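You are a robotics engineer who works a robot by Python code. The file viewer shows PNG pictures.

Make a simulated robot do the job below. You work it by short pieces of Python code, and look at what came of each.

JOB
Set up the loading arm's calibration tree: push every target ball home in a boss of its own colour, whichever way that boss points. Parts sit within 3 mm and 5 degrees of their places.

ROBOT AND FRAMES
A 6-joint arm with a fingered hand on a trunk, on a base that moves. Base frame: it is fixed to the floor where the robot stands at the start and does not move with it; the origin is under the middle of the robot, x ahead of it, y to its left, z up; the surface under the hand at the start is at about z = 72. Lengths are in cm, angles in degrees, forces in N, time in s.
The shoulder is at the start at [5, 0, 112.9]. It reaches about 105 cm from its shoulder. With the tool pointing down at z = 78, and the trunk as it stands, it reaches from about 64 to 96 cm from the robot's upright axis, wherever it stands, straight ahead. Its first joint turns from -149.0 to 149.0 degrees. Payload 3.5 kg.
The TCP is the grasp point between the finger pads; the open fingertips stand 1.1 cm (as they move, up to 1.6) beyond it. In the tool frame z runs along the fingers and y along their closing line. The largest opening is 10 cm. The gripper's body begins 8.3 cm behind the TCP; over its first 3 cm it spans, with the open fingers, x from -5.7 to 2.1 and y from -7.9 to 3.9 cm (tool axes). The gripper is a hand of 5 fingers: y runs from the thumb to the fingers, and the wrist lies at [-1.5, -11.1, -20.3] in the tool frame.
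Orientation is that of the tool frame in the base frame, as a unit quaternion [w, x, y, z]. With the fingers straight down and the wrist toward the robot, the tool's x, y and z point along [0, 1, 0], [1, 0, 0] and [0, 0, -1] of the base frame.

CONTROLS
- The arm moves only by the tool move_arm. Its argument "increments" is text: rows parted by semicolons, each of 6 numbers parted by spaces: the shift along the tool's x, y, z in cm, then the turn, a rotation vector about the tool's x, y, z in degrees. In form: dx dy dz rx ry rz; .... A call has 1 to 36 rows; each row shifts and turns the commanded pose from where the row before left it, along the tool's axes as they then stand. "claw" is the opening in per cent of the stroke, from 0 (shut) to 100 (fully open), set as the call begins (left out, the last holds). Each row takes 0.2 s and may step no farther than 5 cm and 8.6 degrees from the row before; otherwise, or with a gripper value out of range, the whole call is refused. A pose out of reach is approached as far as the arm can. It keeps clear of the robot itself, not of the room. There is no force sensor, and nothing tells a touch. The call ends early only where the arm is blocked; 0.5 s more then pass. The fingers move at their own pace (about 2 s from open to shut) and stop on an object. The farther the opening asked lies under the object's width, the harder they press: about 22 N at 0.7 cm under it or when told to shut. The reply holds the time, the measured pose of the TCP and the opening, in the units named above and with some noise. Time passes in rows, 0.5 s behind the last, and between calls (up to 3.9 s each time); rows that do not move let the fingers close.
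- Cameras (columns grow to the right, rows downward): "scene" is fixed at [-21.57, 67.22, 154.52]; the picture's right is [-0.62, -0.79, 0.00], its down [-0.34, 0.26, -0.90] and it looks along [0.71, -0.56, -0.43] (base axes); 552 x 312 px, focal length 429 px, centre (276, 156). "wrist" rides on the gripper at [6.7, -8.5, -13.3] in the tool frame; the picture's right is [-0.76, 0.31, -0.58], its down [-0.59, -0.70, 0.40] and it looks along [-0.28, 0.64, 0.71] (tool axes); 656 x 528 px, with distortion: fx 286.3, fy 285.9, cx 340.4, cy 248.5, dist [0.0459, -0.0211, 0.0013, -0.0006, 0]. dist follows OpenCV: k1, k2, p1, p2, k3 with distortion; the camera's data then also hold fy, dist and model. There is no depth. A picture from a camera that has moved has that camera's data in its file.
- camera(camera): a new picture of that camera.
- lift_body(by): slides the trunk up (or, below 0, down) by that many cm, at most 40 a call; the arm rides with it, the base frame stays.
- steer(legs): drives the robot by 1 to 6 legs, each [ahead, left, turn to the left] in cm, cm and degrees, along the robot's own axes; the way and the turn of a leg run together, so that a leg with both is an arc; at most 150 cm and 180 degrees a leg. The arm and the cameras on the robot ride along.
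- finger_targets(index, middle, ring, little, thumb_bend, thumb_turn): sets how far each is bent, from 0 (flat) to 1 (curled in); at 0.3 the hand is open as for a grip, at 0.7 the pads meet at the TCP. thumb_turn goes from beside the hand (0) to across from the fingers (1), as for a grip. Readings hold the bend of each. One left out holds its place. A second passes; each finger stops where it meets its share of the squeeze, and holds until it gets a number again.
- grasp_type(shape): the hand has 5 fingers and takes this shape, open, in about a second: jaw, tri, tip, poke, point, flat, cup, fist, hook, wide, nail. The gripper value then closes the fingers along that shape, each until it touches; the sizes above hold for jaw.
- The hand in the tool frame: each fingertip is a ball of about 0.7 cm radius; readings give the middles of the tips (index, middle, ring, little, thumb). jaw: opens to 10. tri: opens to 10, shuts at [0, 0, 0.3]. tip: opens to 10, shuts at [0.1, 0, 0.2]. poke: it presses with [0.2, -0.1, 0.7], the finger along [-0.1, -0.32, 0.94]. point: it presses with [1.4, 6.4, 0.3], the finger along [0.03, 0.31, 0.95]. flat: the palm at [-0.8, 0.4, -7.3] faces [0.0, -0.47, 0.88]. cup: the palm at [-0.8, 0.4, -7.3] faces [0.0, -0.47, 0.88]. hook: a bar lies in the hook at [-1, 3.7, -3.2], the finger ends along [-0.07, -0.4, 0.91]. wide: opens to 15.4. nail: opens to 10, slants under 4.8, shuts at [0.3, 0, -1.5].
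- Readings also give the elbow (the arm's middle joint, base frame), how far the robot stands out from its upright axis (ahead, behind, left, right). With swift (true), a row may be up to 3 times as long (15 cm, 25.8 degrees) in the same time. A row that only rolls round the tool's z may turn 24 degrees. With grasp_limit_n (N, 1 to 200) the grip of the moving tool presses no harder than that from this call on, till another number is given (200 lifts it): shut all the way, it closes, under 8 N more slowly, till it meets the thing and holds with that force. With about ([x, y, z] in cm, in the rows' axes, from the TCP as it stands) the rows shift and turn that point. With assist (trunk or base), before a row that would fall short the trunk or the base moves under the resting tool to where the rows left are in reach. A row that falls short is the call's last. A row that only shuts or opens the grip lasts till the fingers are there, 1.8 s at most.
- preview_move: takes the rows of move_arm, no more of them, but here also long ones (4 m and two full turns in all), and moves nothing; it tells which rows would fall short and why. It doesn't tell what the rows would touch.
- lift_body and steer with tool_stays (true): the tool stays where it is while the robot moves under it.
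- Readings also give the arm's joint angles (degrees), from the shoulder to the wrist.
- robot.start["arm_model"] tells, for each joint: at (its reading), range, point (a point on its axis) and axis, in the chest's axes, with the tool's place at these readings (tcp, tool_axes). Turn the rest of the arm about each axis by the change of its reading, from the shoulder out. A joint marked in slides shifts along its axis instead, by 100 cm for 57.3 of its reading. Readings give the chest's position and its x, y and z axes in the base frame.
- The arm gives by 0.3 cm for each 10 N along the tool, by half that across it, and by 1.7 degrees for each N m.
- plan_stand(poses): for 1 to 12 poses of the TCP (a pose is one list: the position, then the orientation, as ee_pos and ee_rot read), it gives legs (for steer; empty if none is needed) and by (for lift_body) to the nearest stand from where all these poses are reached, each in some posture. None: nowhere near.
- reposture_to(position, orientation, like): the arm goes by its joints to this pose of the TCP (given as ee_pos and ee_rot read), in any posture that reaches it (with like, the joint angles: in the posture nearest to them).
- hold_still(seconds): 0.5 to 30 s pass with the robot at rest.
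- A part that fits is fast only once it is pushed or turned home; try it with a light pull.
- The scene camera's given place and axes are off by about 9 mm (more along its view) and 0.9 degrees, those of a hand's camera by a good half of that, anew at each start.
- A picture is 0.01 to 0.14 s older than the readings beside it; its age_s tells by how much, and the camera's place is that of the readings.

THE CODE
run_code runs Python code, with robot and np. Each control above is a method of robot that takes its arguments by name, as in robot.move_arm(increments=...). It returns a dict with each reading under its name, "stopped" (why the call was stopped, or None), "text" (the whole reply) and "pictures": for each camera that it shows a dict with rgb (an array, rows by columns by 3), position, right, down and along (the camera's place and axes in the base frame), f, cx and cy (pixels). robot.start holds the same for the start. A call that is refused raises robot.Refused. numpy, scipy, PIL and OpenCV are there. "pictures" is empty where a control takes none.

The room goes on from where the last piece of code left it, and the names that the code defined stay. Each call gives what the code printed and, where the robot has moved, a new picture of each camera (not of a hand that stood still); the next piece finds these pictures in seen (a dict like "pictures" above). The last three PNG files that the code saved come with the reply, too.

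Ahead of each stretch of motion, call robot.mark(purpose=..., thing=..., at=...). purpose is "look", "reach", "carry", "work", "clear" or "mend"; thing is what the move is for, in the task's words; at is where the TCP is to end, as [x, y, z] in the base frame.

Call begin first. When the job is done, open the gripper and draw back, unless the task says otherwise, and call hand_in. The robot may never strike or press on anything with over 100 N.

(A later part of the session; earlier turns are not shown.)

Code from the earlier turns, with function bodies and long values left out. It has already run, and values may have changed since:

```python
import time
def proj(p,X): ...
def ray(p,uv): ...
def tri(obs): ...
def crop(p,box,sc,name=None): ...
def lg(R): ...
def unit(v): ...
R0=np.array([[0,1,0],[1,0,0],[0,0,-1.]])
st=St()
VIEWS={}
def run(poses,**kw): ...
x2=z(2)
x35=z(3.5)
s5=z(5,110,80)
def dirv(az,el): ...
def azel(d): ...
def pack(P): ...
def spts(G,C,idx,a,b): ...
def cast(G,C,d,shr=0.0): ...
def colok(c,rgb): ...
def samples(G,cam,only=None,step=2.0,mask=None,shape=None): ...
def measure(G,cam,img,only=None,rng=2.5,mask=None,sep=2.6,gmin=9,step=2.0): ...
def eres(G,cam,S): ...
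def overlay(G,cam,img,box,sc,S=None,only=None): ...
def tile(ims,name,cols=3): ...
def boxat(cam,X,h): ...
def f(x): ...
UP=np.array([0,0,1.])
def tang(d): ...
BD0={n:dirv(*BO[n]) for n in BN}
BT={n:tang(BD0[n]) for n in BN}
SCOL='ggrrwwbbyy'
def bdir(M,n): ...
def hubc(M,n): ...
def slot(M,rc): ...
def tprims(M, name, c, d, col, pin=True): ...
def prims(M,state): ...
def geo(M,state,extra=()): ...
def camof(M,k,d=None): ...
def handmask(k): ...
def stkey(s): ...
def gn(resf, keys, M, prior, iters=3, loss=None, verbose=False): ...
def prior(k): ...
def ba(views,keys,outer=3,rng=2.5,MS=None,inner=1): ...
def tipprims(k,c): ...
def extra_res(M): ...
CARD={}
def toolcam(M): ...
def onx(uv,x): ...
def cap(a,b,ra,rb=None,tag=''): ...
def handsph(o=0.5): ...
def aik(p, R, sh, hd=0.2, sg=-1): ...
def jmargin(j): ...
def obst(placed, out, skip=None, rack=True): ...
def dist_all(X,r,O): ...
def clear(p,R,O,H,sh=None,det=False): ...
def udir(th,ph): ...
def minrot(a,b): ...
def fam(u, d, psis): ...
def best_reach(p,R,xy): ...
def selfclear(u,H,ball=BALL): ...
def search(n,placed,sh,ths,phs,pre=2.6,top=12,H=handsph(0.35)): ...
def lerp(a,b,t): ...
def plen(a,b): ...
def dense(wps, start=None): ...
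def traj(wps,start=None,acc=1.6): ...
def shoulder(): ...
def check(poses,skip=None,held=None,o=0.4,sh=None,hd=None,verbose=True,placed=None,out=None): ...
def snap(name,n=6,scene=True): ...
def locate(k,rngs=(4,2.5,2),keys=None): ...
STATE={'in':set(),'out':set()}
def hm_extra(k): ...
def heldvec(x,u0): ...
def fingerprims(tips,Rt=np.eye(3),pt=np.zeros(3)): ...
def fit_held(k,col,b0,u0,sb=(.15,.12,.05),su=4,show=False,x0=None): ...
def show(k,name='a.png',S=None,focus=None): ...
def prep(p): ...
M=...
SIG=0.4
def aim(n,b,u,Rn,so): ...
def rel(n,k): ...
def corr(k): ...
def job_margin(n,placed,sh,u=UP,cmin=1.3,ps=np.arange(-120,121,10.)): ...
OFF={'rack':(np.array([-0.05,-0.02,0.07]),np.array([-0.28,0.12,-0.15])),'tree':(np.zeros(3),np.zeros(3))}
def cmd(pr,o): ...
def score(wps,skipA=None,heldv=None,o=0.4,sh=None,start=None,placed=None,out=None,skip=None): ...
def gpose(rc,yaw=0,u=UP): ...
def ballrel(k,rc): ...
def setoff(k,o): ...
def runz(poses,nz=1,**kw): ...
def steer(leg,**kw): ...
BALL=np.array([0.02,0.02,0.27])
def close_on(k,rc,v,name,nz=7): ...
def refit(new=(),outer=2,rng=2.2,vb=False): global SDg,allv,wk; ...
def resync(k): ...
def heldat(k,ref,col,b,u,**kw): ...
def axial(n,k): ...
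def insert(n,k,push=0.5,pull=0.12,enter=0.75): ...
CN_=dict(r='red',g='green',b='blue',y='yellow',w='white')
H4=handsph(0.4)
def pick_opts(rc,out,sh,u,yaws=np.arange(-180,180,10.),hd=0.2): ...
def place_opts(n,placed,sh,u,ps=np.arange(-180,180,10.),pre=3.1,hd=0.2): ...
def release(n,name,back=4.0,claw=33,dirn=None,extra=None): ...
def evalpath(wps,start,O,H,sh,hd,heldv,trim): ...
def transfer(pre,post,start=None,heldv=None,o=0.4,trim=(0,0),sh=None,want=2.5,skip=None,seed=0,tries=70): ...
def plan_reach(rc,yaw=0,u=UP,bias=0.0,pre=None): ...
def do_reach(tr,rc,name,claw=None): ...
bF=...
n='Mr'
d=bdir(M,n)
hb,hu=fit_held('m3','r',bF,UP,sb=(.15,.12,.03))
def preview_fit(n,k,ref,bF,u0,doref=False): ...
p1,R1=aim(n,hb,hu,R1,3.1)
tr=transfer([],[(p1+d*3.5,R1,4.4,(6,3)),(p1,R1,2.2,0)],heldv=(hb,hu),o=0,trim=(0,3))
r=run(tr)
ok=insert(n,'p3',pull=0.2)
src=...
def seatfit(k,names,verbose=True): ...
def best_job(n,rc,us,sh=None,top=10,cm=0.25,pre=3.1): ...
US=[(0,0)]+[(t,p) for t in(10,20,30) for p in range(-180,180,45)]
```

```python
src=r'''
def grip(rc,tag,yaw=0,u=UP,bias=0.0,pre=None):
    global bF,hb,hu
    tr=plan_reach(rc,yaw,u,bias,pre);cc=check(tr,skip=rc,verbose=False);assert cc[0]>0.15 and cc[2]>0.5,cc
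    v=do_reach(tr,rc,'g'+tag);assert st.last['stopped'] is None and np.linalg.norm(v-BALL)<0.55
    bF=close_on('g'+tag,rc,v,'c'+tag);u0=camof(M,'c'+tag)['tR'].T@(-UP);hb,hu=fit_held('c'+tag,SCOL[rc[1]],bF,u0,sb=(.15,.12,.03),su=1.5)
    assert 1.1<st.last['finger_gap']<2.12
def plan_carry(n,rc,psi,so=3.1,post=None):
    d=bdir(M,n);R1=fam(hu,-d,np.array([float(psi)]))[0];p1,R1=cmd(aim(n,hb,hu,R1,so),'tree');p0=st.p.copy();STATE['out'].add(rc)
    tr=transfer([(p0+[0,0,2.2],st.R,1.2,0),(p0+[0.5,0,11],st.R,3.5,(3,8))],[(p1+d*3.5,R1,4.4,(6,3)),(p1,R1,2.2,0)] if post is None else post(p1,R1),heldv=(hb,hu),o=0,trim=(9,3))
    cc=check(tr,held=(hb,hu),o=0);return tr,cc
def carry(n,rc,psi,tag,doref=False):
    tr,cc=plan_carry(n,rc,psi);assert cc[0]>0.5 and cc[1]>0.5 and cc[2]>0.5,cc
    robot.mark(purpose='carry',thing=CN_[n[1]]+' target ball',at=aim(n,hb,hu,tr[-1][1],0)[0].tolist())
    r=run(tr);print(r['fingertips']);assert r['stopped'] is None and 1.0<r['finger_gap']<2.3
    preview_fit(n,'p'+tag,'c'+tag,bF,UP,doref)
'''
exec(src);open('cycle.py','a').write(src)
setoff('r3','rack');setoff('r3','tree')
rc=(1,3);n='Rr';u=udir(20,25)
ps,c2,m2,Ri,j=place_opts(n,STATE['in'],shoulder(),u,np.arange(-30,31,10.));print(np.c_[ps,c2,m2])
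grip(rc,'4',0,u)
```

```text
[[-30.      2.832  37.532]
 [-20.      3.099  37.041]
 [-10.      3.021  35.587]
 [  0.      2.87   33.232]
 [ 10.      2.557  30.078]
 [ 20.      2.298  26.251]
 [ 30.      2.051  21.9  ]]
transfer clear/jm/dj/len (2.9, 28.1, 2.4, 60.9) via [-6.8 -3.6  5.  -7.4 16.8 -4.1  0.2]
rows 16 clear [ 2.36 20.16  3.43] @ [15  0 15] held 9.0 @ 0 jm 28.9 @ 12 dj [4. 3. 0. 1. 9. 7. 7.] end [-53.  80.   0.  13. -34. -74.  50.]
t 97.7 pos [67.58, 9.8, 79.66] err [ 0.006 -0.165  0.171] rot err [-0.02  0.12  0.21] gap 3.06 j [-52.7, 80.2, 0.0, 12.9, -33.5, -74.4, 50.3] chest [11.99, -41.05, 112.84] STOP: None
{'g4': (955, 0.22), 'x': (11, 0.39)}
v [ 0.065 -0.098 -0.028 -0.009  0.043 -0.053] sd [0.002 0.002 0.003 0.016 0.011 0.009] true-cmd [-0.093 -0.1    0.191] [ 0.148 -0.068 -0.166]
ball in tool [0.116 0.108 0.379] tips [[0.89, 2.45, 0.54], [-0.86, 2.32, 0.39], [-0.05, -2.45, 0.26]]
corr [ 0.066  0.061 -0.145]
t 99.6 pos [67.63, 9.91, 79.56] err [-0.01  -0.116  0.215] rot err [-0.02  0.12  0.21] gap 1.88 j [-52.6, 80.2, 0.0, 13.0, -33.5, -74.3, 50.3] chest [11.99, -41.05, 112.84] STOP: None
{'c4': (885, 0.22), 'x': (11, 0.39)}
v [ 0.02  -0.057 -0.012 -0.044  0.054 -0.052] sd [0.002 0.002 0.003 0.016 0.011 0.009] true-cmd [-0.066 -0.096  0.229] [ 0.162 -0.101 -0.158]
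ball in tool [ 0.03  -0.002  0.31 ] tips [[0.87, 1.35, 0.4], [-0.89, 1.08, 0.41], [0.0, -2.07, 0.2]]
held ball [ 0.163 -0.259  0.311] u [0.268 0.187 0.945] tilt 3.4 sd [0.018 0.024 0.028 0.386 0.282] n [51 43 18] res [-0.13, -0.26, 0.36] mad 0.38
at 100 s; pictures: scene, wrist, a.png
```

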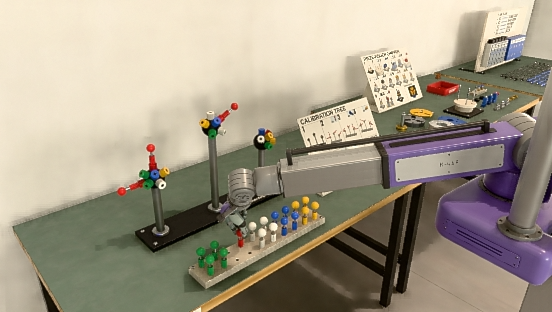

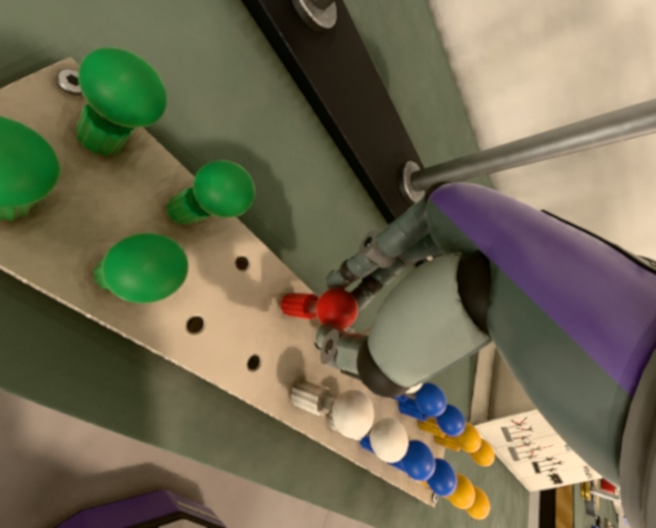

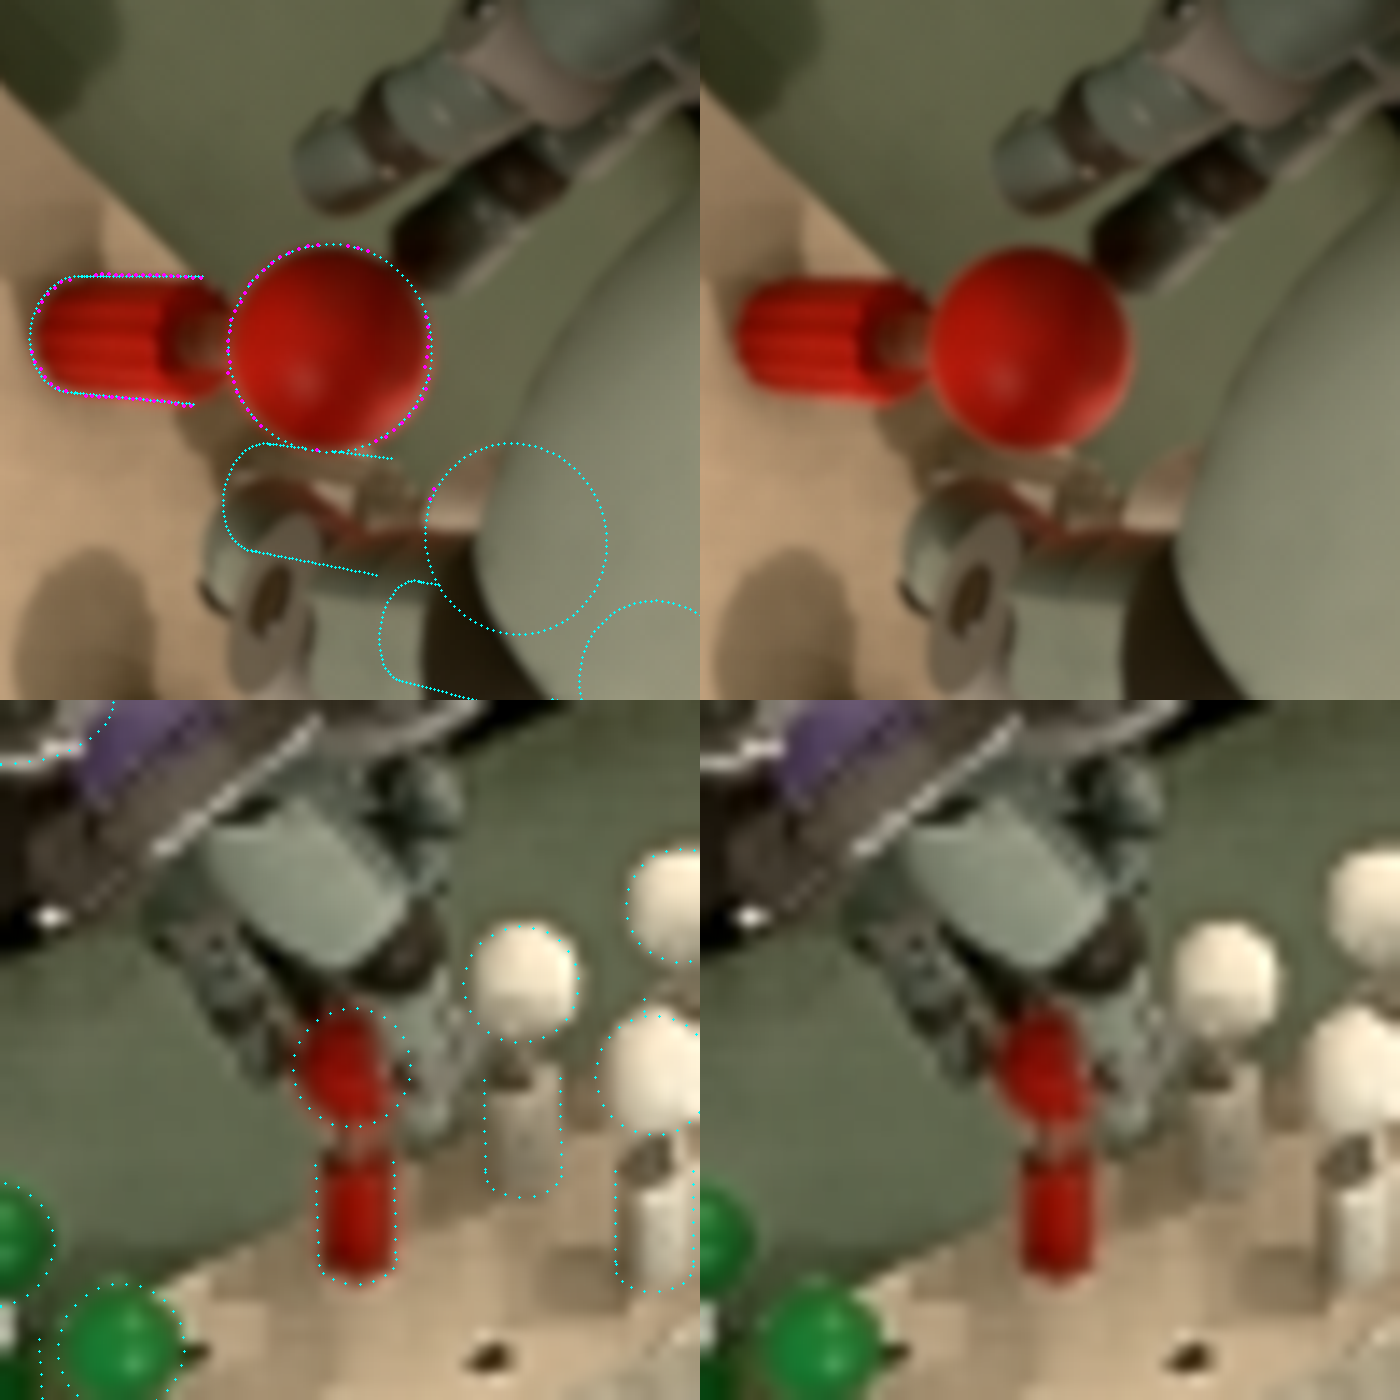

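```python
carry(n,rc,-10,'4',doref=True)
print(azel(bdir(M,'Rr')),SDg['dRr'],azel(bdir(M,'Rb1')),SDg['dRb1'])
```

```text
transfer clear/jm/dj/len (2.5, 31.0, 1.9, 72.3) via [-1.3 -0.1  6.3 10.9 23.9 -7.   0.6]
rows 18 clear [2.32 3.76 4.34] @ [ 0 16  0] held 0.71 @ 17 jm 31.5 @ 16 dj [6. 3. 0. 1. 8. 3. 8.] end [  1.  93.   0.  13.  44. -68. -16.]
t 104.2 pos [93.64, -26.76, 101.07] err [-0.07  -0.186  0.101] rot err [ 0.05  0.1  -0.25] gap 1.82 j [1.3, 93.1, 0.0, 12.9, 44.6, -68.3, -16.5] chest [11.99, -41.11, 112.79] STOP: None
[[0.92, 1.32, 0.29], [-0.99, 1.06, 0.31], [-2.3, -1.95, -5.47], [-3.17, -1.71, -6.33], [-0.11, -2.06, 0.15]]
{'p4': (752, 0.25), 'x': (11, 0.39)}
v [ 0.035  0.085  0.01  -0.061 -0.157  0.023] sd [0.005 0.006 0.009 0.011 0.013 0.012] true-cmd [-0.    -0.125  0.114] [-0.004 -0.158  0.177]
held ball [ 0.155 -0.277  0.322] u [0.265 0.216 0.94 ] tilt 1.7 sd [0.019 0.024 0.034 0.262 0.192] n [70 43 21] res [0.04, 0.06, 0.01] mad 0.15
{'s0': (700, 0.24), 'w0': (397, 0.23), 'A': (757, 0.19), 'B': (748, 0.22), 'C': (578, 0.17), 'D': (1147, 0.17), 'E': (1082, 0.16), 'G': (753, 0.18), 'H': (661, 0.27), 'm2': (633, 0.21), 'p2': (617, 0.3), 'm3': (927, 0.21), 'r3': (1001, 0.23), 'g3': (1061, 0.17), 'p4': (765, 0.24), 'x': (11, 0.36)}
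he [ 0.408 -0.106 -0.217 -0.327  0.253 -0.109] [0.052 0.082 0.046] hubs [89.243 25.591 92.995] [ 90.832   4.656 104.   ] [ 92.399 -16.236  92.96 ] rack [65.863  2.791 79.268  4.264  4.403  4.6  ] dim [3.052 4.796 1.182 0.429 1.298 2.577]
{'p4': (765, 0.24), 'x': (11, 0.36)}
v [ 0.032  0.067 -0.004 -0.066 -0.155  0.027] sd [0.005 0.006 0.008 0.011 0.013 0.011] true-cmd [-0.014 -0.141  0.124] [-0.001 -0.158  0.171]
tip axial/lateral(tool) (np.float64(1.73), array([-0.07,  0.22, -0.03]))  ball (np.float64(8.23), array([-0.12,  0.06,  0.02])) angle 1.5
[-94.75   38.122] [0.187 0.134] [-96.018   3.223] [1.172 0.66 ]
at 104 s; pictures: scene, wrist, a.png
```

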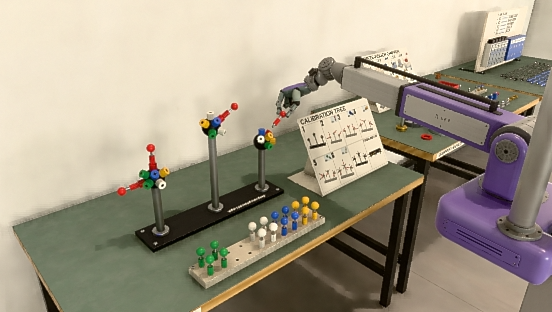

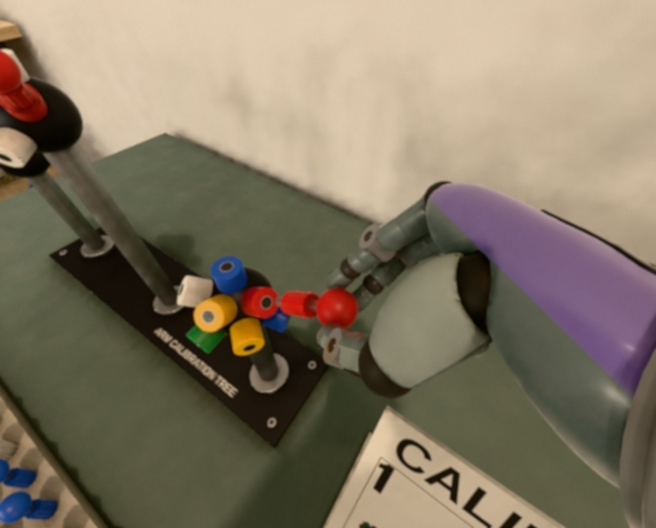

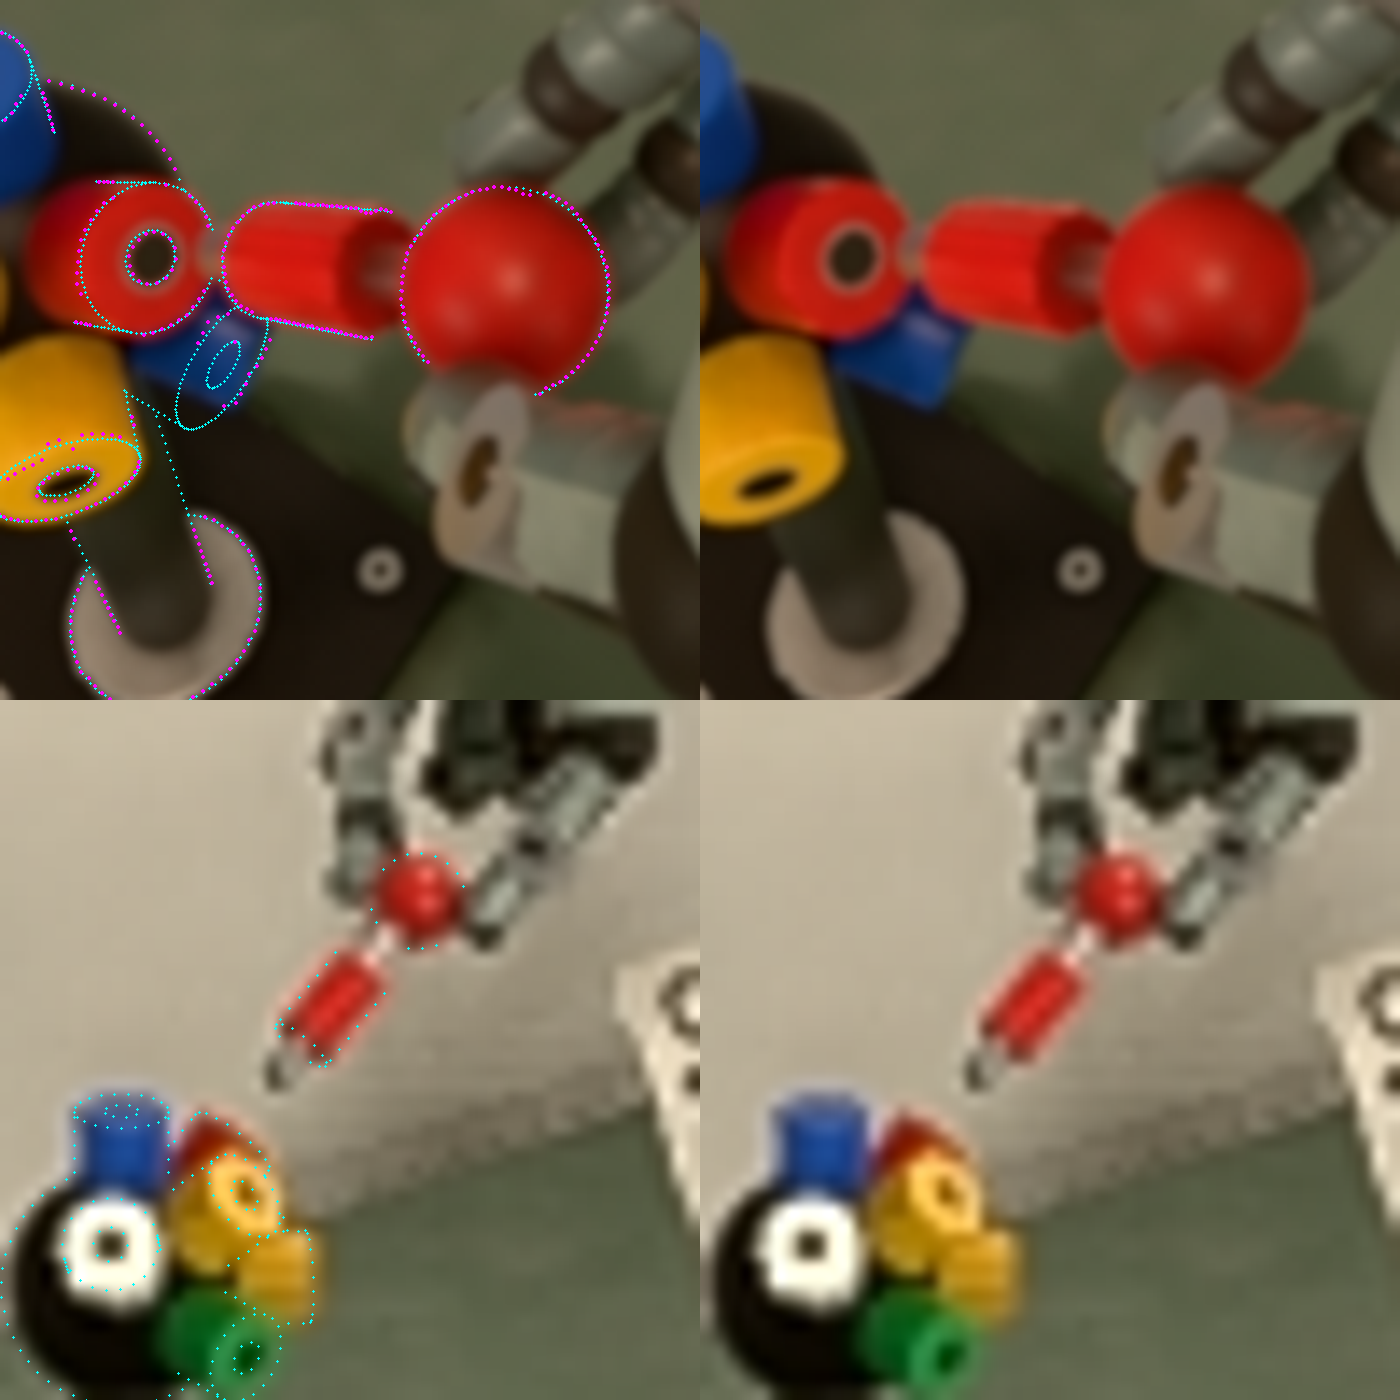

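```python
def setdir(n,az,el):
    BD0[n]=dirv(az,el);BT[n]=tang(BD0[n]);M['d'+n][:]=0
def bluescore(az,el,views=('p4','w0','A','r3')):
    setdir('Rb1',az,el);sc=0
    for k in views:
        p=VIEWS[k];c=camof(M,k);G=geo(M,p['state'],p['extra'](c) if 'extra' in p else ());keep=[i for i,s in enumerate(G['n']) if s[0]=='R' or s[:4]=='held']
        G={a:(v[keep] if isinstance(v,np.ndarray) else [v[i] for i in keep]) for a,v in G.items()}
        u0,v0=proj(c,M['hubR']+dirv(-100,-5)*4)[0].round().astype(int);uu,vv=np.meshgrid(np.arange(u0-20,u0+21),np.arange(v0-20,v0+21));uv=np.c_[uu.ravel(),vv.ravel()]
        _,bi=cast(G,c['position'],ray(c,uv));nm=np.array(G['n']+['-'])[bi];rgb=p['rgb'][uv[:,1],uv[:,0]]
        isb=(rgb[:,2]>rgb[:,0]*1.15)&(rgb[:,2]>rgb[:,1]*1.05);m=(nm!='Rb0.side')&~handmask(k)[uv[:,1],uv[:,0]]
        sc+=((nm=='Rb1.side')!=isb)[m].sum()
    return sc
res=sorted((bluescore(az,el),az,el) for az in range(-125,-85,3) for el in range(-25,10,3));print(res[:8])
setdir('Rb1',res[0][1],res[0][2]);refit(outer=3,rng=3);print(azel(bdir(M,'Rb1')),SDg['dRb1'])
ims=[]
for k in('p4','w0','A'):
    c=camof(M,k);ims.append(overlay(geo(M,VIEWS[k]['state']),c,VIEWS[k]['rgb'],boxat(c,M['hubR']+bdir(M,'Rb1')*4,25),12))
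tile(ims,'a.png')
```

```text
[(np.int64(192), -107, -10), (np.int64(198), -107, -13), (np.int64(208), -110, -19), (np.int64(208), -110, -16), (np.int64(214), -110, -13), (np.int64(222), -107, -7), (np.int64(223), -104, -4), (np.int64(226), -107, -16)]
{'s0': (695, 0.26), 'w0': (403, 0.23), 'A': (758, 0.19), 'B': (733, 0.22), 'C': (578, 0.17), 'D': (1160, 0.17), 'E': (1078, 0.16), 'G': (745, 0.18), 'H': (655, 0.27), 'm2': (635, 0.23), 'p2': (604, 0.31), 'm3': (926, 0.21), 'r3': (1000, 0.24), 'g3': (1068, 0.17), 'p4': (755, 0.24), 'x': (11, 0.37)}
he [ 0.411 -0.111 -0.218 -0.328  0.253 -0.107] [0.052 0.082 0.046] hubs [89.238 25.593 92.996] [ 90.828   4.657 104.   ] [ 92.39  -16.235  92.961] rack [65.857  2.792 79.268  4.263  4.402  4.6  ] dim [3.053 4.795 1.182 0.429 1.298 2.577]
[-109.577  -12.345] [1.17  0.319]
at 104 s; pictures: a.png
```

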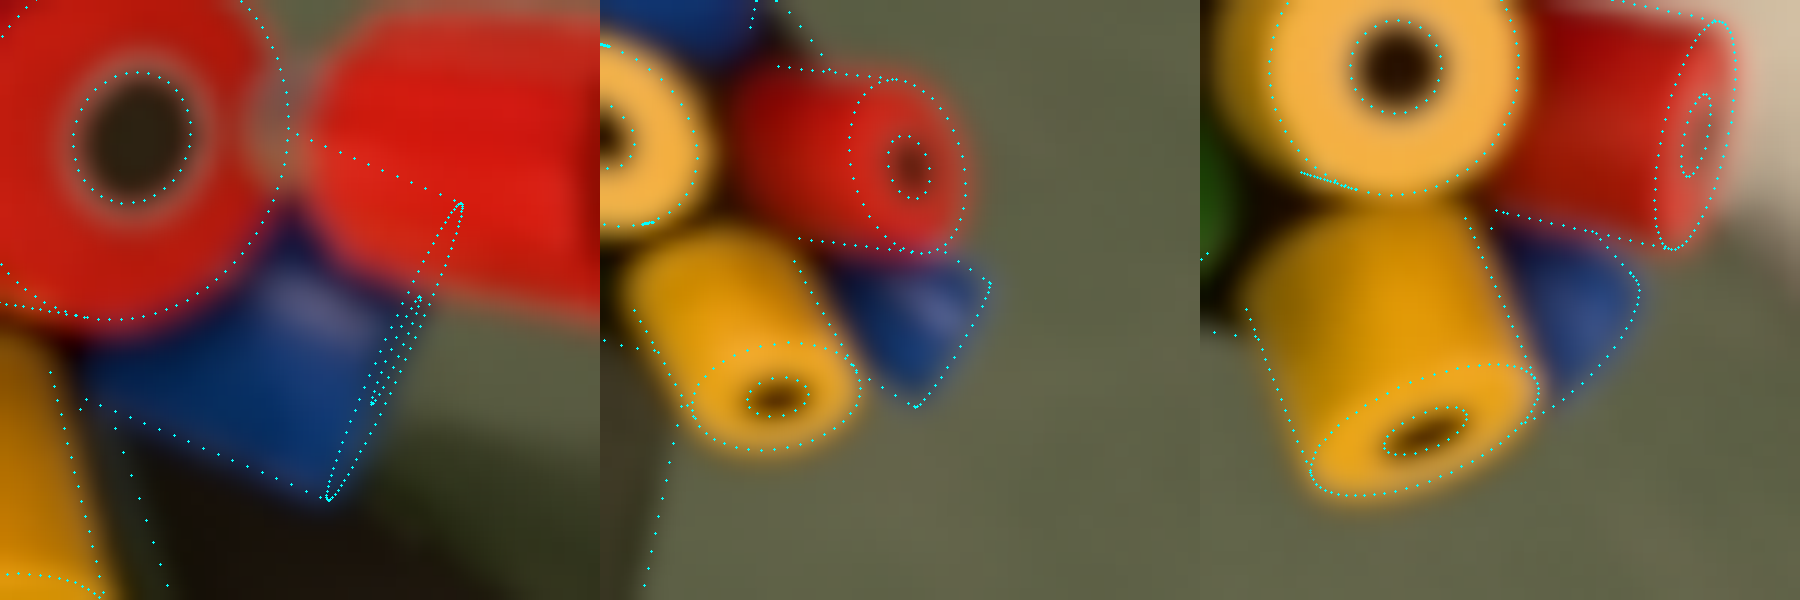

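```python
setdir('Rb1',-109.3,-12.1)
cm={k:camof(M,k) for k in ('s0','w0','A','B','C','p4')}
crop(VIEWS['p4'],(330,385,450,485),10,'a.png')
for n_,o in dict(tl=[('w0',x35(828,531)),('s0',s5(935,198)),('B',x2(963,841)),('p4',np.array([387,406.5]))],bl=[('w0',x35(574,929)),('s0',s5(1064,580)),('A',x2(421,1046))],br=[('w0',x35(1118,1210)),('s0',s5(1392,417))]).items():
    X,e=tri([(cm[k],uv) for k,uv in o]);CARD[n_]=X;print(n_,X,e)
CE1=unit(CARD['br']-CARD['bl']);CE2=CARD['tl']-CARD['bl'];CE2=unit(CE2-(CE2@CE1)*CE1);CN=np.cross(CE1,CE2)
t0=time.time();RES={}
for placed in({'Rr','Rb0'},set()):
    r_=search('Rb1',placed,np.array([22,-42,112.9]),range(20,111,10),range(-180,180,15),pre=2.3);RES[len(placed)]=r_;r_=r_[np.argsort(-r_[:,0])]
    print(placed,'any reach')
    for th in range(20,111,10): print(np.round(r_[r_[:,1]==th][:1],1))
    r_=r_[r_[:,4]>0];print(placed,'in reach')
    for th in range(20,111,10): print(np.round(r_[r_[:,1]==th][:1],1))
print(time.time()-t0)
```

```text
tl [ 91.419 -31.571  98.377] [array([0.3, 0.4]), array([-0.5, -0.1]), array([0.5, 0.7]), array([-0.7,  0.6])]
bl [ 76.277 -32.689  72.379] [array([0.1, 0.1]), array([-0.1, -0.1]), array([-0.3,  0.3])]
br [ 79.344 -74.518  72.386] [array([0. , 0.6]), array([-0.3, -0.1])]
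{'Rr', 'Rb0'} any reach
[[  -0.7   20.  -105.    40.    14.4    3.    -0.7   12.     0.9    3.5   83.     0.    16.2   45.8  -92.8   69.3]]
[[   1.1   30.  -120.    50.     3.6    2.8    1.1   12.7    0.8    0.6   85.9    0.    18.3   33.6 -104.7   90.3]]
[[   2.3   40.  -105.    50.    -8.7    2.3    2.4   13.3    0.5   -3.    87.5    0.    20.7   20.  -114.1   87.8]]
[[  2.6  50.  -30.   40.   -1.9   2.6   2.6  13.3   0.9  -1.6  87.2   0.   19.4  26.1 -99.8  30.4]]
[[  2.7  60.  -15.   40.   -3.3   2.7   2.8  13.4   1.1  -2.3  87.6   0.   19.6  25.3 -99.   14.4]]
[[  3.   70.    0.   40.   -4.    3.1   3.   13.5   1.3  -2.7  87.8   0.   19.8  26.2 -98.2  -2.7]]
[[   2.7   80.     0.    50.   -12.8    2.7    3.3   13.4    1.3   -5.6   88.3    0.    21.4   16.8 -104.9   -6.1]]
[[   2.6   90.     0.    60.   -20.7    2.6    2.6   13.4    1.3   -8.5   88.1    0.    23.     7.7 -111.   -11.7]]
[[   2.4  100.    15.    60.   -17.6    2.4    3.4   13.5    1.    -8.8   88.6    0.    22.4    9.4 -108.3  -28.7]]
[[   1.7  110.    15.    70.   -22.6    1.7    2.9   13.4    1.   -11.6   88.1    0.    23.3    0.6 -112.6  -35.5]]
{'Rr', 'Rb0'} in reach
[[  -0.7   20.  -105.    40.    14.4    3.    -0.7   12.     0.9    3.5   83.     0.    16.2   45.8  -92.8   69.3]]
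[[   1.1   30.  -120.    50.     3.6    2.8    1.1   12.7    0.8    0.6   85.9    0.    18.3   33.6 -104.7   90.3]]
[[  2.1  40.  -45.   40.    0.6   2.7   2.1  13.1   0.8  -0.4  86.6   0.   18.9  29.3 -99.8  44.2]]
[[  2.3  50.  -30.   30.    8.6   2.5   2.3  13.4   0.9  -0.7  87.2   0.   17.3  28.9 -91.   27. ]]
[[  2.7  60.  -15.   30.    7.5   2.7   3.3  13.5   1.1  -1.4  87.7   0.   17.6  28.1 -90.2  11.3]]
[[  2.9  70.    0.   30.    6.8   2.9   3.5  13.8   1.3  -1.9  87.9   0.   17.7  28.8 -89.5  -5.9]]
[[  2.5  80.   15.   30.    6.7   2.5   3.4  14.    0.9  -2.3  88.2   0.   17.7  30.2 -89.2 -24. ]]
[[  2.2  90.   15.   30.   11.5   2.2   3.1  14.2   0.9  -4.5  89.4   0.   16.8  22.9 -85.4 -27.7]]
[[   2.   100.  -150.  -170.    20.2    2.     2.9    7.7    0.8  -19.4   66.4    0.     6.4 -122.2  -30.2  -59.3]]
[[   1.2  110.  -150.   170.    27.8    1.2    4.7    8.3    0.8  -22.5   67.8    0.     7.3 -107.1  -37.8  -65.5]]
set() any reach
[[  -0.7   20.  -105.    40.    14.4    3.    -0.7   12.     0.9    3.5   83.     0.    16.2   45.8  -92.8   69.3]]
[[   1.1   30.  -120.    50.     3.6    2.8    1.1   12.7    0.8    0.6   85.9    0.    18.3   33.6 -104.7   90.3]]
[[   2.3   40.  -105.    50.    -8.7    2.3    2.4   13.3    0.5   -3.    87.5    0.    20.7   20.  -114.1   87.8]]
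[[  2.6  50.  -30.   40.   -1.9   2.9   2.6  13.3   0.9  -1.6  87.2   0.   19.4  26.1 -99.8  30.4]]
[[  3.3  60.  -15.   30.    7.5   3.3   3.3  13.5   1.1  -1.4  87.7   0.   17.6  28.1 -90.2  11.3]]
[[  3.3  70.  -15.   40.   -2.5   3.3   4.2  13.5   1.1  -4.5  88.7   0.   19.5  17.7 -97.9   9.9]]
[[  3.3  80.  -15.   40.   -1.    3.3   4.8  13.7   1.1  -6.8  89.6   0.   19.2  10.1 -96.3   5.5]]
[[   3.3   90.   -15.    50.   -10.1    3.3    4.8   13.6    1.1   -9.8   89.4    0.    20.9    0.6 -103.1    0.2]]
[[   3.2  100.   -15.    60.   -17.6    3.2    4.4   13.4    1.1  -12.7   88.7    0.    22.4   -8.5 -108.6   -7.4]]
[[   3.1  110.   -15.    70.   -22.8    3.1    4.2   13.2    1.1  -15.3   87.5    0.    23.4  -17.2 -112.6  -17.2]]
set() in reach
[[  -0.7   20.  -105.    40.    14.4    3.    -0.7   12.     0.9    3.5   83.     0.    16.2   45.8  -92.8   69.3]]
[[   1.1   30.  -120.    50.     3.6    2.8    1.1   12.7    0.8    0.6   85.9    0.    18.3   33.6 -104.7   90.3]]
[[  2.1  40.  -45.   40.    0.6   2.7   2.1  13.1   0.8  -0.4  86.6   0.   18.9  29.3 -99.8  44.2]]
[[  2.3  50.  -30.   30.    8.6   2.9   2.3  13.4   0.9  -0.7  87.2   0.   17.3  28.9 -91.   27. ]]
[[  3.3  60.  -15.   30.    7.5   3.3   3.3  13.5   1.1  -1.4  87.7   0.   17.6  28.1 -90.2  11.3]]
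[[  3.3  70.  -15.   30.    8.8   3.3   3.6  13.7   1.1  -3.7  89.    0.   17.3  20.2 -88.8   8.1]]
[[  3.3  80.  -15.   30.   10.8   3.3   3.7  13.9   1.1  -6.1  89.9   0.   16.9  12.2 -87.    5.1]]
[[  3.3  90.  -15.   40.    1.4   3.3   4.9  13.8   1.1  -9.2  90.2   0.   18.7   2.5 -94.2   1.5]]
[[  3.2 100.  -15.   40.    4.5   3.2   5.1  13.9   1.1 -11.7  90.5   0.   18.1  -5.1 -91.5  -2.2]]
[[  2.9 110.    0.   40.   10.4   2.9   4.3  14.    1.4 -11.9  90.6   0.   17.   -3.2 -86.2 -18.6]]
7.114642381668091
at 104 s; pictures: a.png
```

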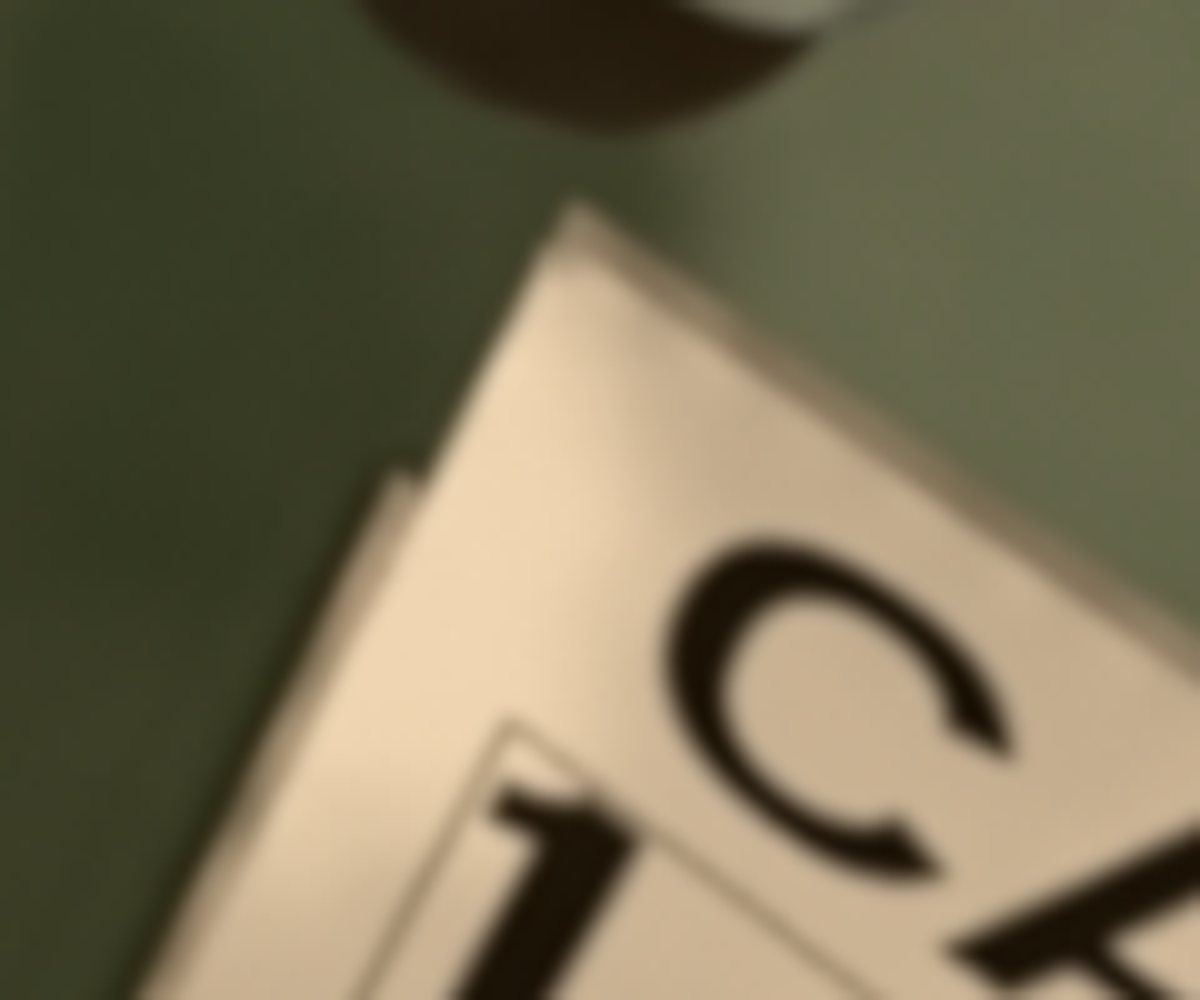

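```python
locate('c4');bF=ballrel('c4',rc);locate('p4');fit_held('p4','r',np.r_[VIEWS['p4']['held'][0][:2],bF[2]],VIEWS['p4']['held'][1],sb=(.15,.15,.04));rel(n,'p4')
ok=insert(n,'p4',pull=0.18);print(ok)
if ok:
    zt=-st.R[:,2];release(n,'r4',dirn=unit(zt+bdir(M,n)*0.3))
```

```text
{'c4': (859, 0.21), 'x': (11, 0.37)}
v [ 0.019 -0.063 -0.009 -0.033  0.067 -0.055] sd [0.002 0.002 0.003 0.016 0.011 0.009] true-cmd [-0.072 -0.098  0.227] [ 0.175 -0.089 -0.16 ]
ball in tool [0.022 0.016 0.313] tips [[0.87, 1.35, 0.4], [-0.89, 1.08, 0.41], [0.0, -2.07, 0.2]]
{'p4': (768, 0.24), 'x': (11, 0.37)}
v [ 0.029  0.067 -0.005 -0.066 -0.154  0.026] sd [0.005 0.006 0.008 0.011 0.013 0.011] true-cmd [-0.014 -0.144  0.123] [ 0.    -0.158  0.171]
held ball [ 0.147 -0.26   0.324] u [0.264 0.216 0.94 ] tilt 0.0 sd [0.019 0.024 0.034 0.262 0.191] n [70 43 21] res [0.05, 0.05, 0.01] mad 0.15
tip axial/lateral(tool) (np.float64(1.73), array([-0.09,  0.24, -0.02]))  ball (np.float64(8.23), array([-0.14,  0.08,  0.02])) angle 1.6
t 105.5 pos [93.36, -24.81, 99.66] err [-0.089 -0.241  0.117] rot err [-0.19  0.12 -0.25] gap 1.81 j [-0.4, 92.1, 0.0, 13.0, 43.8, -67.5, -16.3] chest [11.99, -41.11, 112.79] STOP: None
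{'ip4': (762, 0.22), 'x': (11, 0.37)}
v [ 0.115  0.111  0.046 -0.056 -0.111 -0.028] sd [0.004 0.005 0.008 0.01  0.013 0.012] true-cmd [-0.026 -0.089  0.147] [ 0.136 -0.334  0.081]
held ball [ 0.157 -0.27   0.319] u [0.239 0.218 0.946] tilt 1.5 sd [0.029 0.038 0.06  0.372 0.214] n [70 43 21] res [0.03, -0.06, 0.04] mad 0.16
tip axial/lateral(tool) (np.float64(-0.76), array([-0.09,  0.03,  0.02]))  ball (np.float64(5.74), array([ 0.06, -0.01, -0.02])) angle 1.4
give 0.05 standoff 0.73 lat 0.07
t 107.3 pos [93.26, -24.2, 99.18] err [-0.153 -0.059 -0.025] rot err [-0.19 -0.05 -0.15] gap 1.65 j [-0.8, 91.8, 0.0, 12.9, 43.6, -67.1, -16.0] chest [12.0, -41.11, 112.78] STOP: None
{'hp4': (794, 0.23), 'x': (11, 0.37)}
v [-0.008  0.124 -0.013  0.057  0.083 -0.012] sd [0.004 0.005 0.007 0.01  0.012 0.011] true-cmd [-0.032 -0.028 -0.02 ] [ 0.103 -0.179  0.052]
held ball [ 0.13  -0.275  0.309] u [0.253 0.222 0.942] tilt 0.7 sd [0.028 0.035 0.057 0.357 0.209] n [63 43 21] res [-0.03, -0.07, 0.53] mad 0.16
SEAT standoff 0.05 lat 0.06 tips [[0.93, 1.16, 0.28], [-1.07, 0.95, 0.31], [-2.3, -1.95, -5.47], [-3.17, -1.71, -6.33], [-0.11, -2.06, 0.15]]
True
rows 3 clear [ 6.08  3.87 24.18] @ [0 0 0] held 9.0 @ 0 jm 28.8 @ 2 dj [1. 1. 0. 0. 0. 1. 0.] end [  1.  94.   0.  13.  43. -70. -15.]
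t 109.6 pos [94.12, -26.69, 102.44] err [ 0.004 -0.143  0.118] rot err [-0.19 -0.05 -0.15] gap 3.58 j [1.2, 94.3, 0.0, 13.4, 43.6, -70.3, -15.7] chest [11.99, -41.11, 112.79] STOP: None
[[0.93, 2.28, 0.38], [-0.84, 2.34, 0.34], [-2.38, -1.6, -4.02], [-3.31, -1.65, -4.87], [0.01, -2.48, 0.22]]
{'r4': (859, 0.24), 'x': (11, 0.37)}
v [ 0.042 -0.003  0.1    0.087  0.032  0.023] sd [0.006 0.006 0.008 0.01  0.014 0.011] true-cmd [-0.032 -0.057  0.06 ] [ 0.039 -0.155  0.041]
seat Rr axial 0.02 lateral 0.04 sd 0.07 n 90
at 110 s; pictures: scene, wrist, a.png
```

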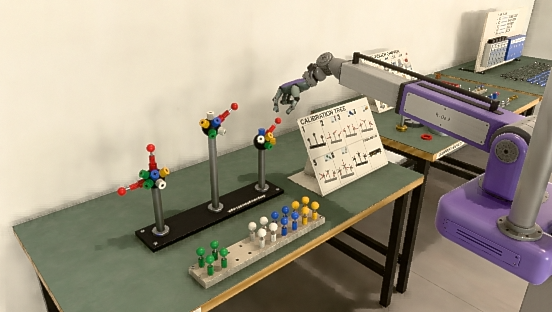

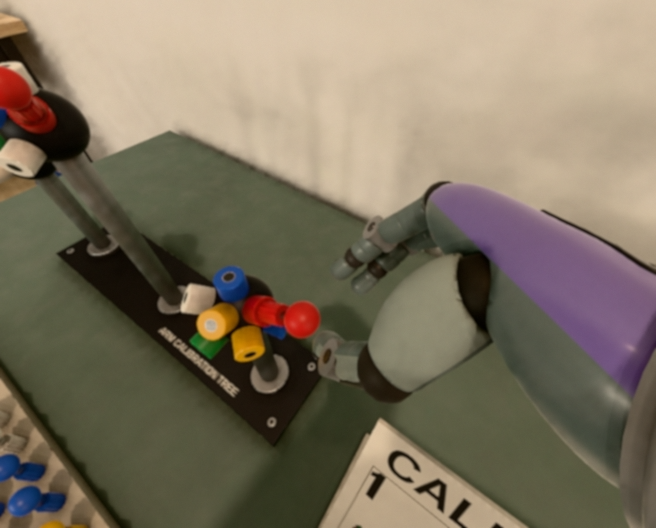

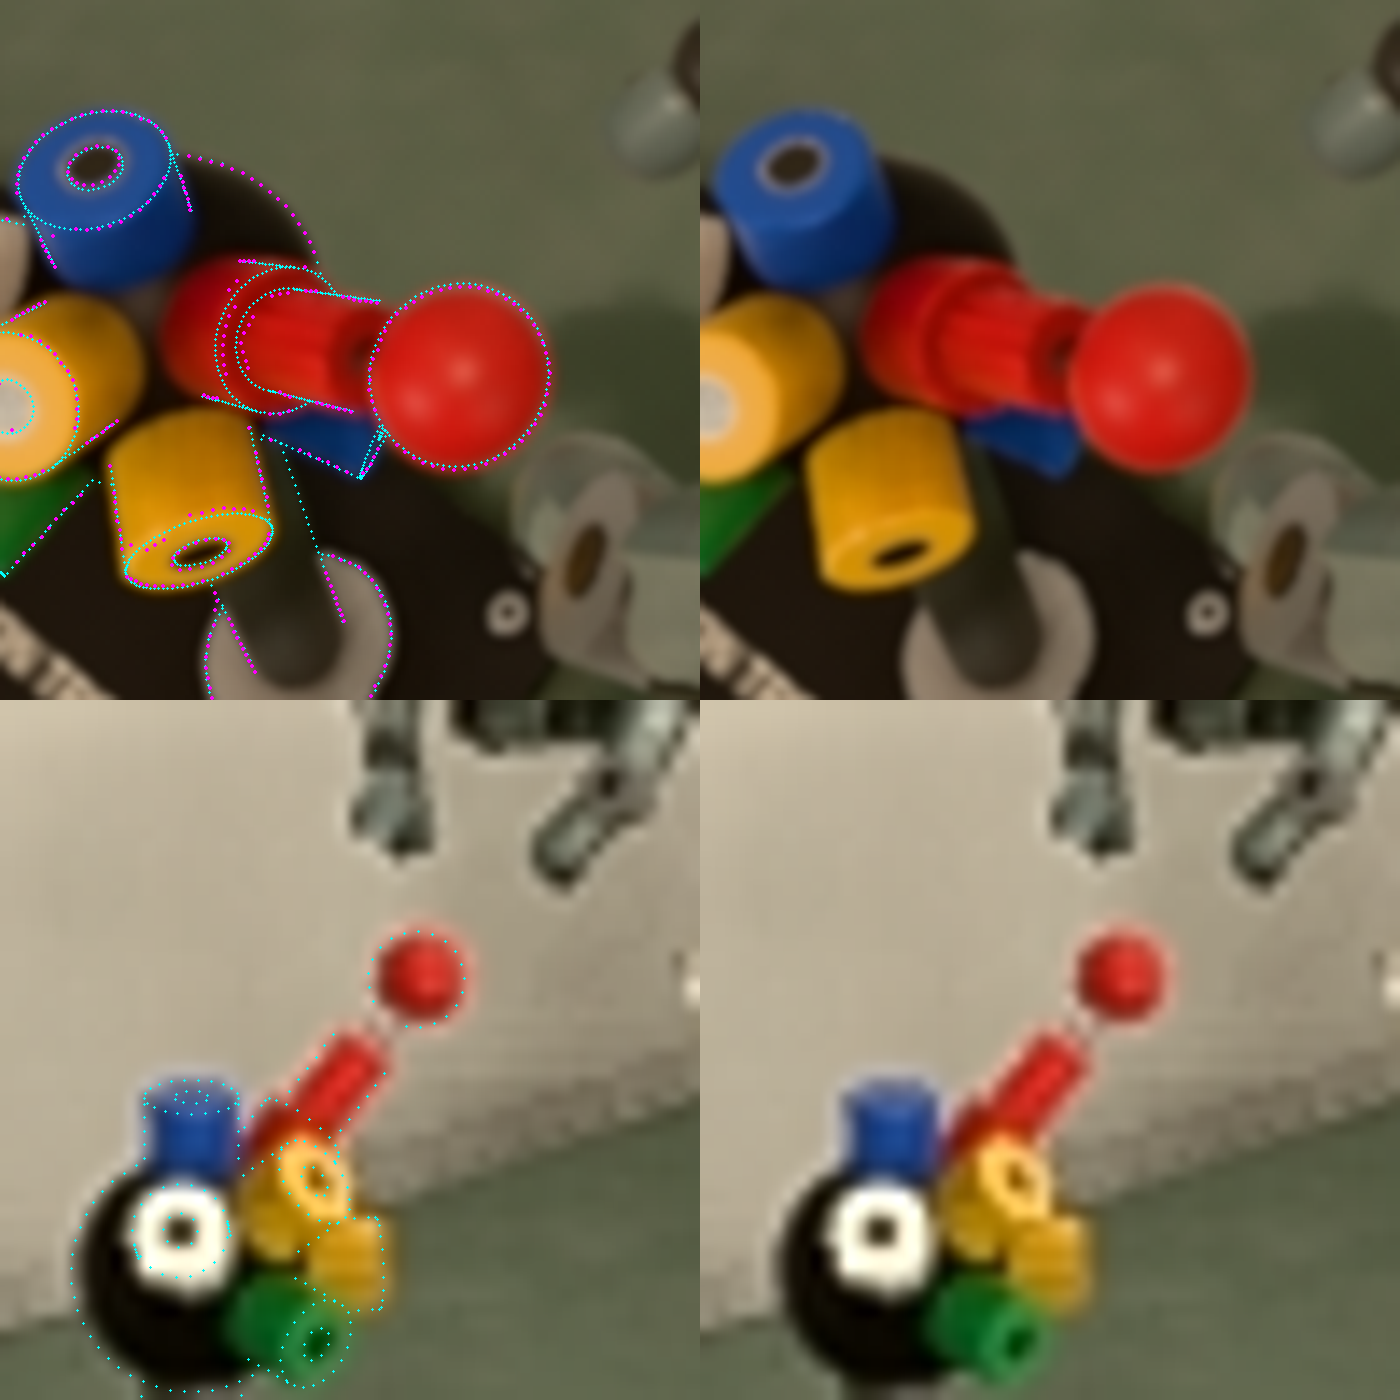

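```python
US=[(0,0)]+[(t,p) for t in(10,20) for p in range(-180,180,45)]
res=best_job('Rb0',(0,6),US,top=5)
setoff('c4','rack');OFF['rack']=(OFF['rack'][0]*0.7,OFF['rack'][1]*0.5);setoff('r4','tree')
rc=(0,6);n='Rb0'
y,c_,m_,_=pick_opts(rc,STATE['out'],shoulder(),UP,np.arange(-50,11,5.));print(np.c_[y,c_,m_].T)
tr=plan_reach(rc,0,UP,0.15);print(np.array([t[0] for t in tr]))
```

```text
cost th ph yaw c1 m1 psi c2 m2 ang
[[  2.1   0.    0.    0.    0.3   7.7   0.    3.8  34.    4.3]
 [  2.3   0.    0.    0.    0.3   7.7  10.    3.8  32.3  14.3]
 [  2.3   0.    0.    0.    0.3   7.7 -10.    3.8  34.7   5.7]
 [  2.4   0.    0.   50.    0.5   7.3 -50.    3.8  26.    4.3]
 [  2.4  10.  -45.    0.    0.5   7.4   0.    3.6  37.7   4.3]]
[[-50.    -45.    -40.    -35.    -30.    -25.    -20.    -15.    -10.     -5.      0.      5.     10.   ]
 [  0.47    0.45    0.289   0.156   0.055  -0.006  -0.023   0.004   0.062   0.163   0.297   0.161   0.061]
 [ 26.045  29.114  26.236  23.422  20.699  18.092  15.627  13.331  11.227   9.341   7.695   6.31    5.204]]
transfer clear/jm/dj/len (2.5, 8.5, 2.0, 60.8) via [  0.7   6.1   7.3   7.3   7.1 -11.5   0.2]
rows 15 clear [0.28 5.77 3.8 ] @ [14  0 14] held 9.0 @ 0 jm 8.5 @ 11 dj [5. 3. 0. 2. 8. 3. 8.] end [-44.  75.   0.   2. -30. -49.  54.]
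[[ 93.696 -25.496 102.876]
 [ 92.572 -23.141 103.874]
 [ 90.354 -19.739 104.537]
 [ 87.447 -16.628 103.99 ]
 [ 84.277 -14.214 102.368]
 [ 81.098 -12.43  100.07 ]
 [ 77.939 -10.835  97.601]
 [ 74.781  -9.24   95.133]
 [ 71.622  -7.645  92.664]
 [ 68.559  -6.107  90.186]
 [ 65.944  -4.839  87.618]
 [ 64.406  -4.233  84.722]
 [ 64.065  -4.235  82.109]
 [ 64.056  -4.237  80.497]
 [ 64.056  -4.238  79.379]]
at 110 s; pictures: none, as the robot has not moved
```

```python
grip(rc,'5',0,UP,0.15)
carry(n,rc,0,'5')
```

```text
transfer clear/jm/dj/len (2.5, 8.5, 2.0, 60.8) via [  0.7   6.1   7.3   7.3   7.1 -11.5   0.2]
rows 15 clear [0.28 5.77 3.8 ] @ [14  0 14] held 9.0 @ 0 jm 8.5 @ 11 dj [5. 3. 0. 2. 8. 3. 8.] end [-44.  75.   0.   2. -30. -49.  54.]
t 113.8 pos [64.07, -4.4, 79.49] err [ 0.014 -0.162  0.111] rot err [-0.21  0.08 -0.08] gap 3.58 j [-43.5, 75.3, 0.0, 2.1, -30.2, -49.0, 53.8] chest [11.82, -41.06, 112.85] STOP: None
{'g5': (879, 0.25), 'x': (11, 0.37)}
v [ 0.006 -0.031  0.067  0.096 -0.072 -0.032] sd [0.002 0.002 0.004 0.013 0.014 0.009] true-cmd [-0.017 -0.159  0.044] [ 0.014 -0.117  0.11 ]
ball in tool [0.112 0.144 0.155] tips [[0.93, 2.28, 0.38], [-0.84, 2.34, 0.34], [0.01, -2.48, 0.22]]
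corr [0.116 0.102 0.115]
t 115.7 pos [64.11, -4.27, 79.6] err [-0.062 -0.133  0.106] rot err [-0.21  0.08 -0.08] gap 1.83 j [-43.6, 75.5, 0.0, 2.1, -30.2, -49.2, 53.7] chest [11.82, -41.06, 112.85] STOP: None
{'c5': (851, 0.23), 'x': (11, 0.37)}
v [-0.011 -0.026  0.008  0.078 -0.083 -0.027] sd [0.002 0.002 0.004 0.013 0.014 0.009] true-cmd [-0.087 -0.146  0.098] [ 0.005 -0.135  0.105]
ball in tool [0.002 0.089 0.324] tips [[0.94, 1.6, 0.39], [-1.02, 1.33, 0.47], [-0.02, -1.69, 0.2]]
held ball [ 0.055 -0.011  0.335] u [-0.013  0.019  1.   ] tilt 1.5 sd [0.017 0.022 0.028 0.263 0.235] n [54 29 21] res [0.03, 0.07, 0.07] mad 0.27
transfer clear/jm/dj/len (3.4, 8.1, 1.0, 56.0) via None
rows 15 clear [ 0.95 15.31  4.9 ] @ [ 0 14  0] held 0.72 @ 14 jm 8.3 @ 3 dj [3. 4. 0. 2. 2. 3. 4.] end [-19. 101.   0.  13. -11. -68.  21.]
t 119.7 pos [92.47, -16.34, 106.41] err [-0.022 -0.035  0.253] rot err [-0.18  0.11 -0.21] gap 1.4 j [-19.4, 101.5, 0.0, 12.7, -11.1, -67.3, 20.7] chest [11.87, -41.18, 113.0] STOP: None
[[1.02, 1.51, 0.45], [-0.96, 1.3, 0.41], [-2.3, -2.01, -5.53], [-3.15, -1.67, -6.16], [-0.02, -1.69, 0.2]]
{'p5': (464, 0.26), 'x': (11, 0.37)}
v [ 0.004  0.003  0.146 -0.085 -0.09  -0.051] sd [0.004 0.004 0.006 0.012 0.014 0.016] true-cmd [-0.022 -0.028  0.106] [ 0.03  -0.272  0.251]
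held ball [0.195 0.019 0.341] u [-0.001  0.02   1.   ] tilt 0.7 sd [0.02  0.027 0.036 0.318 0.291] n [62 33 20] res [0.15, -0.06, -0.04] mad 0.32
{'p5': (462, 0.26), 'x': (11, 0.37)}
v [ 0.006  0.002  0.147 -0.089 -0.097 -0.054] sd [0.003 0.004 0.006 0.012 0.014 0.016] true-cmd [-0.023 -0.026  0.105] [ 0.024 -0.276  0.254]
tip axial/lateral(tool) (np.float64(1.66), array([0.25, 0.05, 0.  ]))  ball (np.float64(8.16), array([0.17, 0.04, 0.  ])) angle 0.7
at 120 s; pictures: scene, wrist, a.png
```

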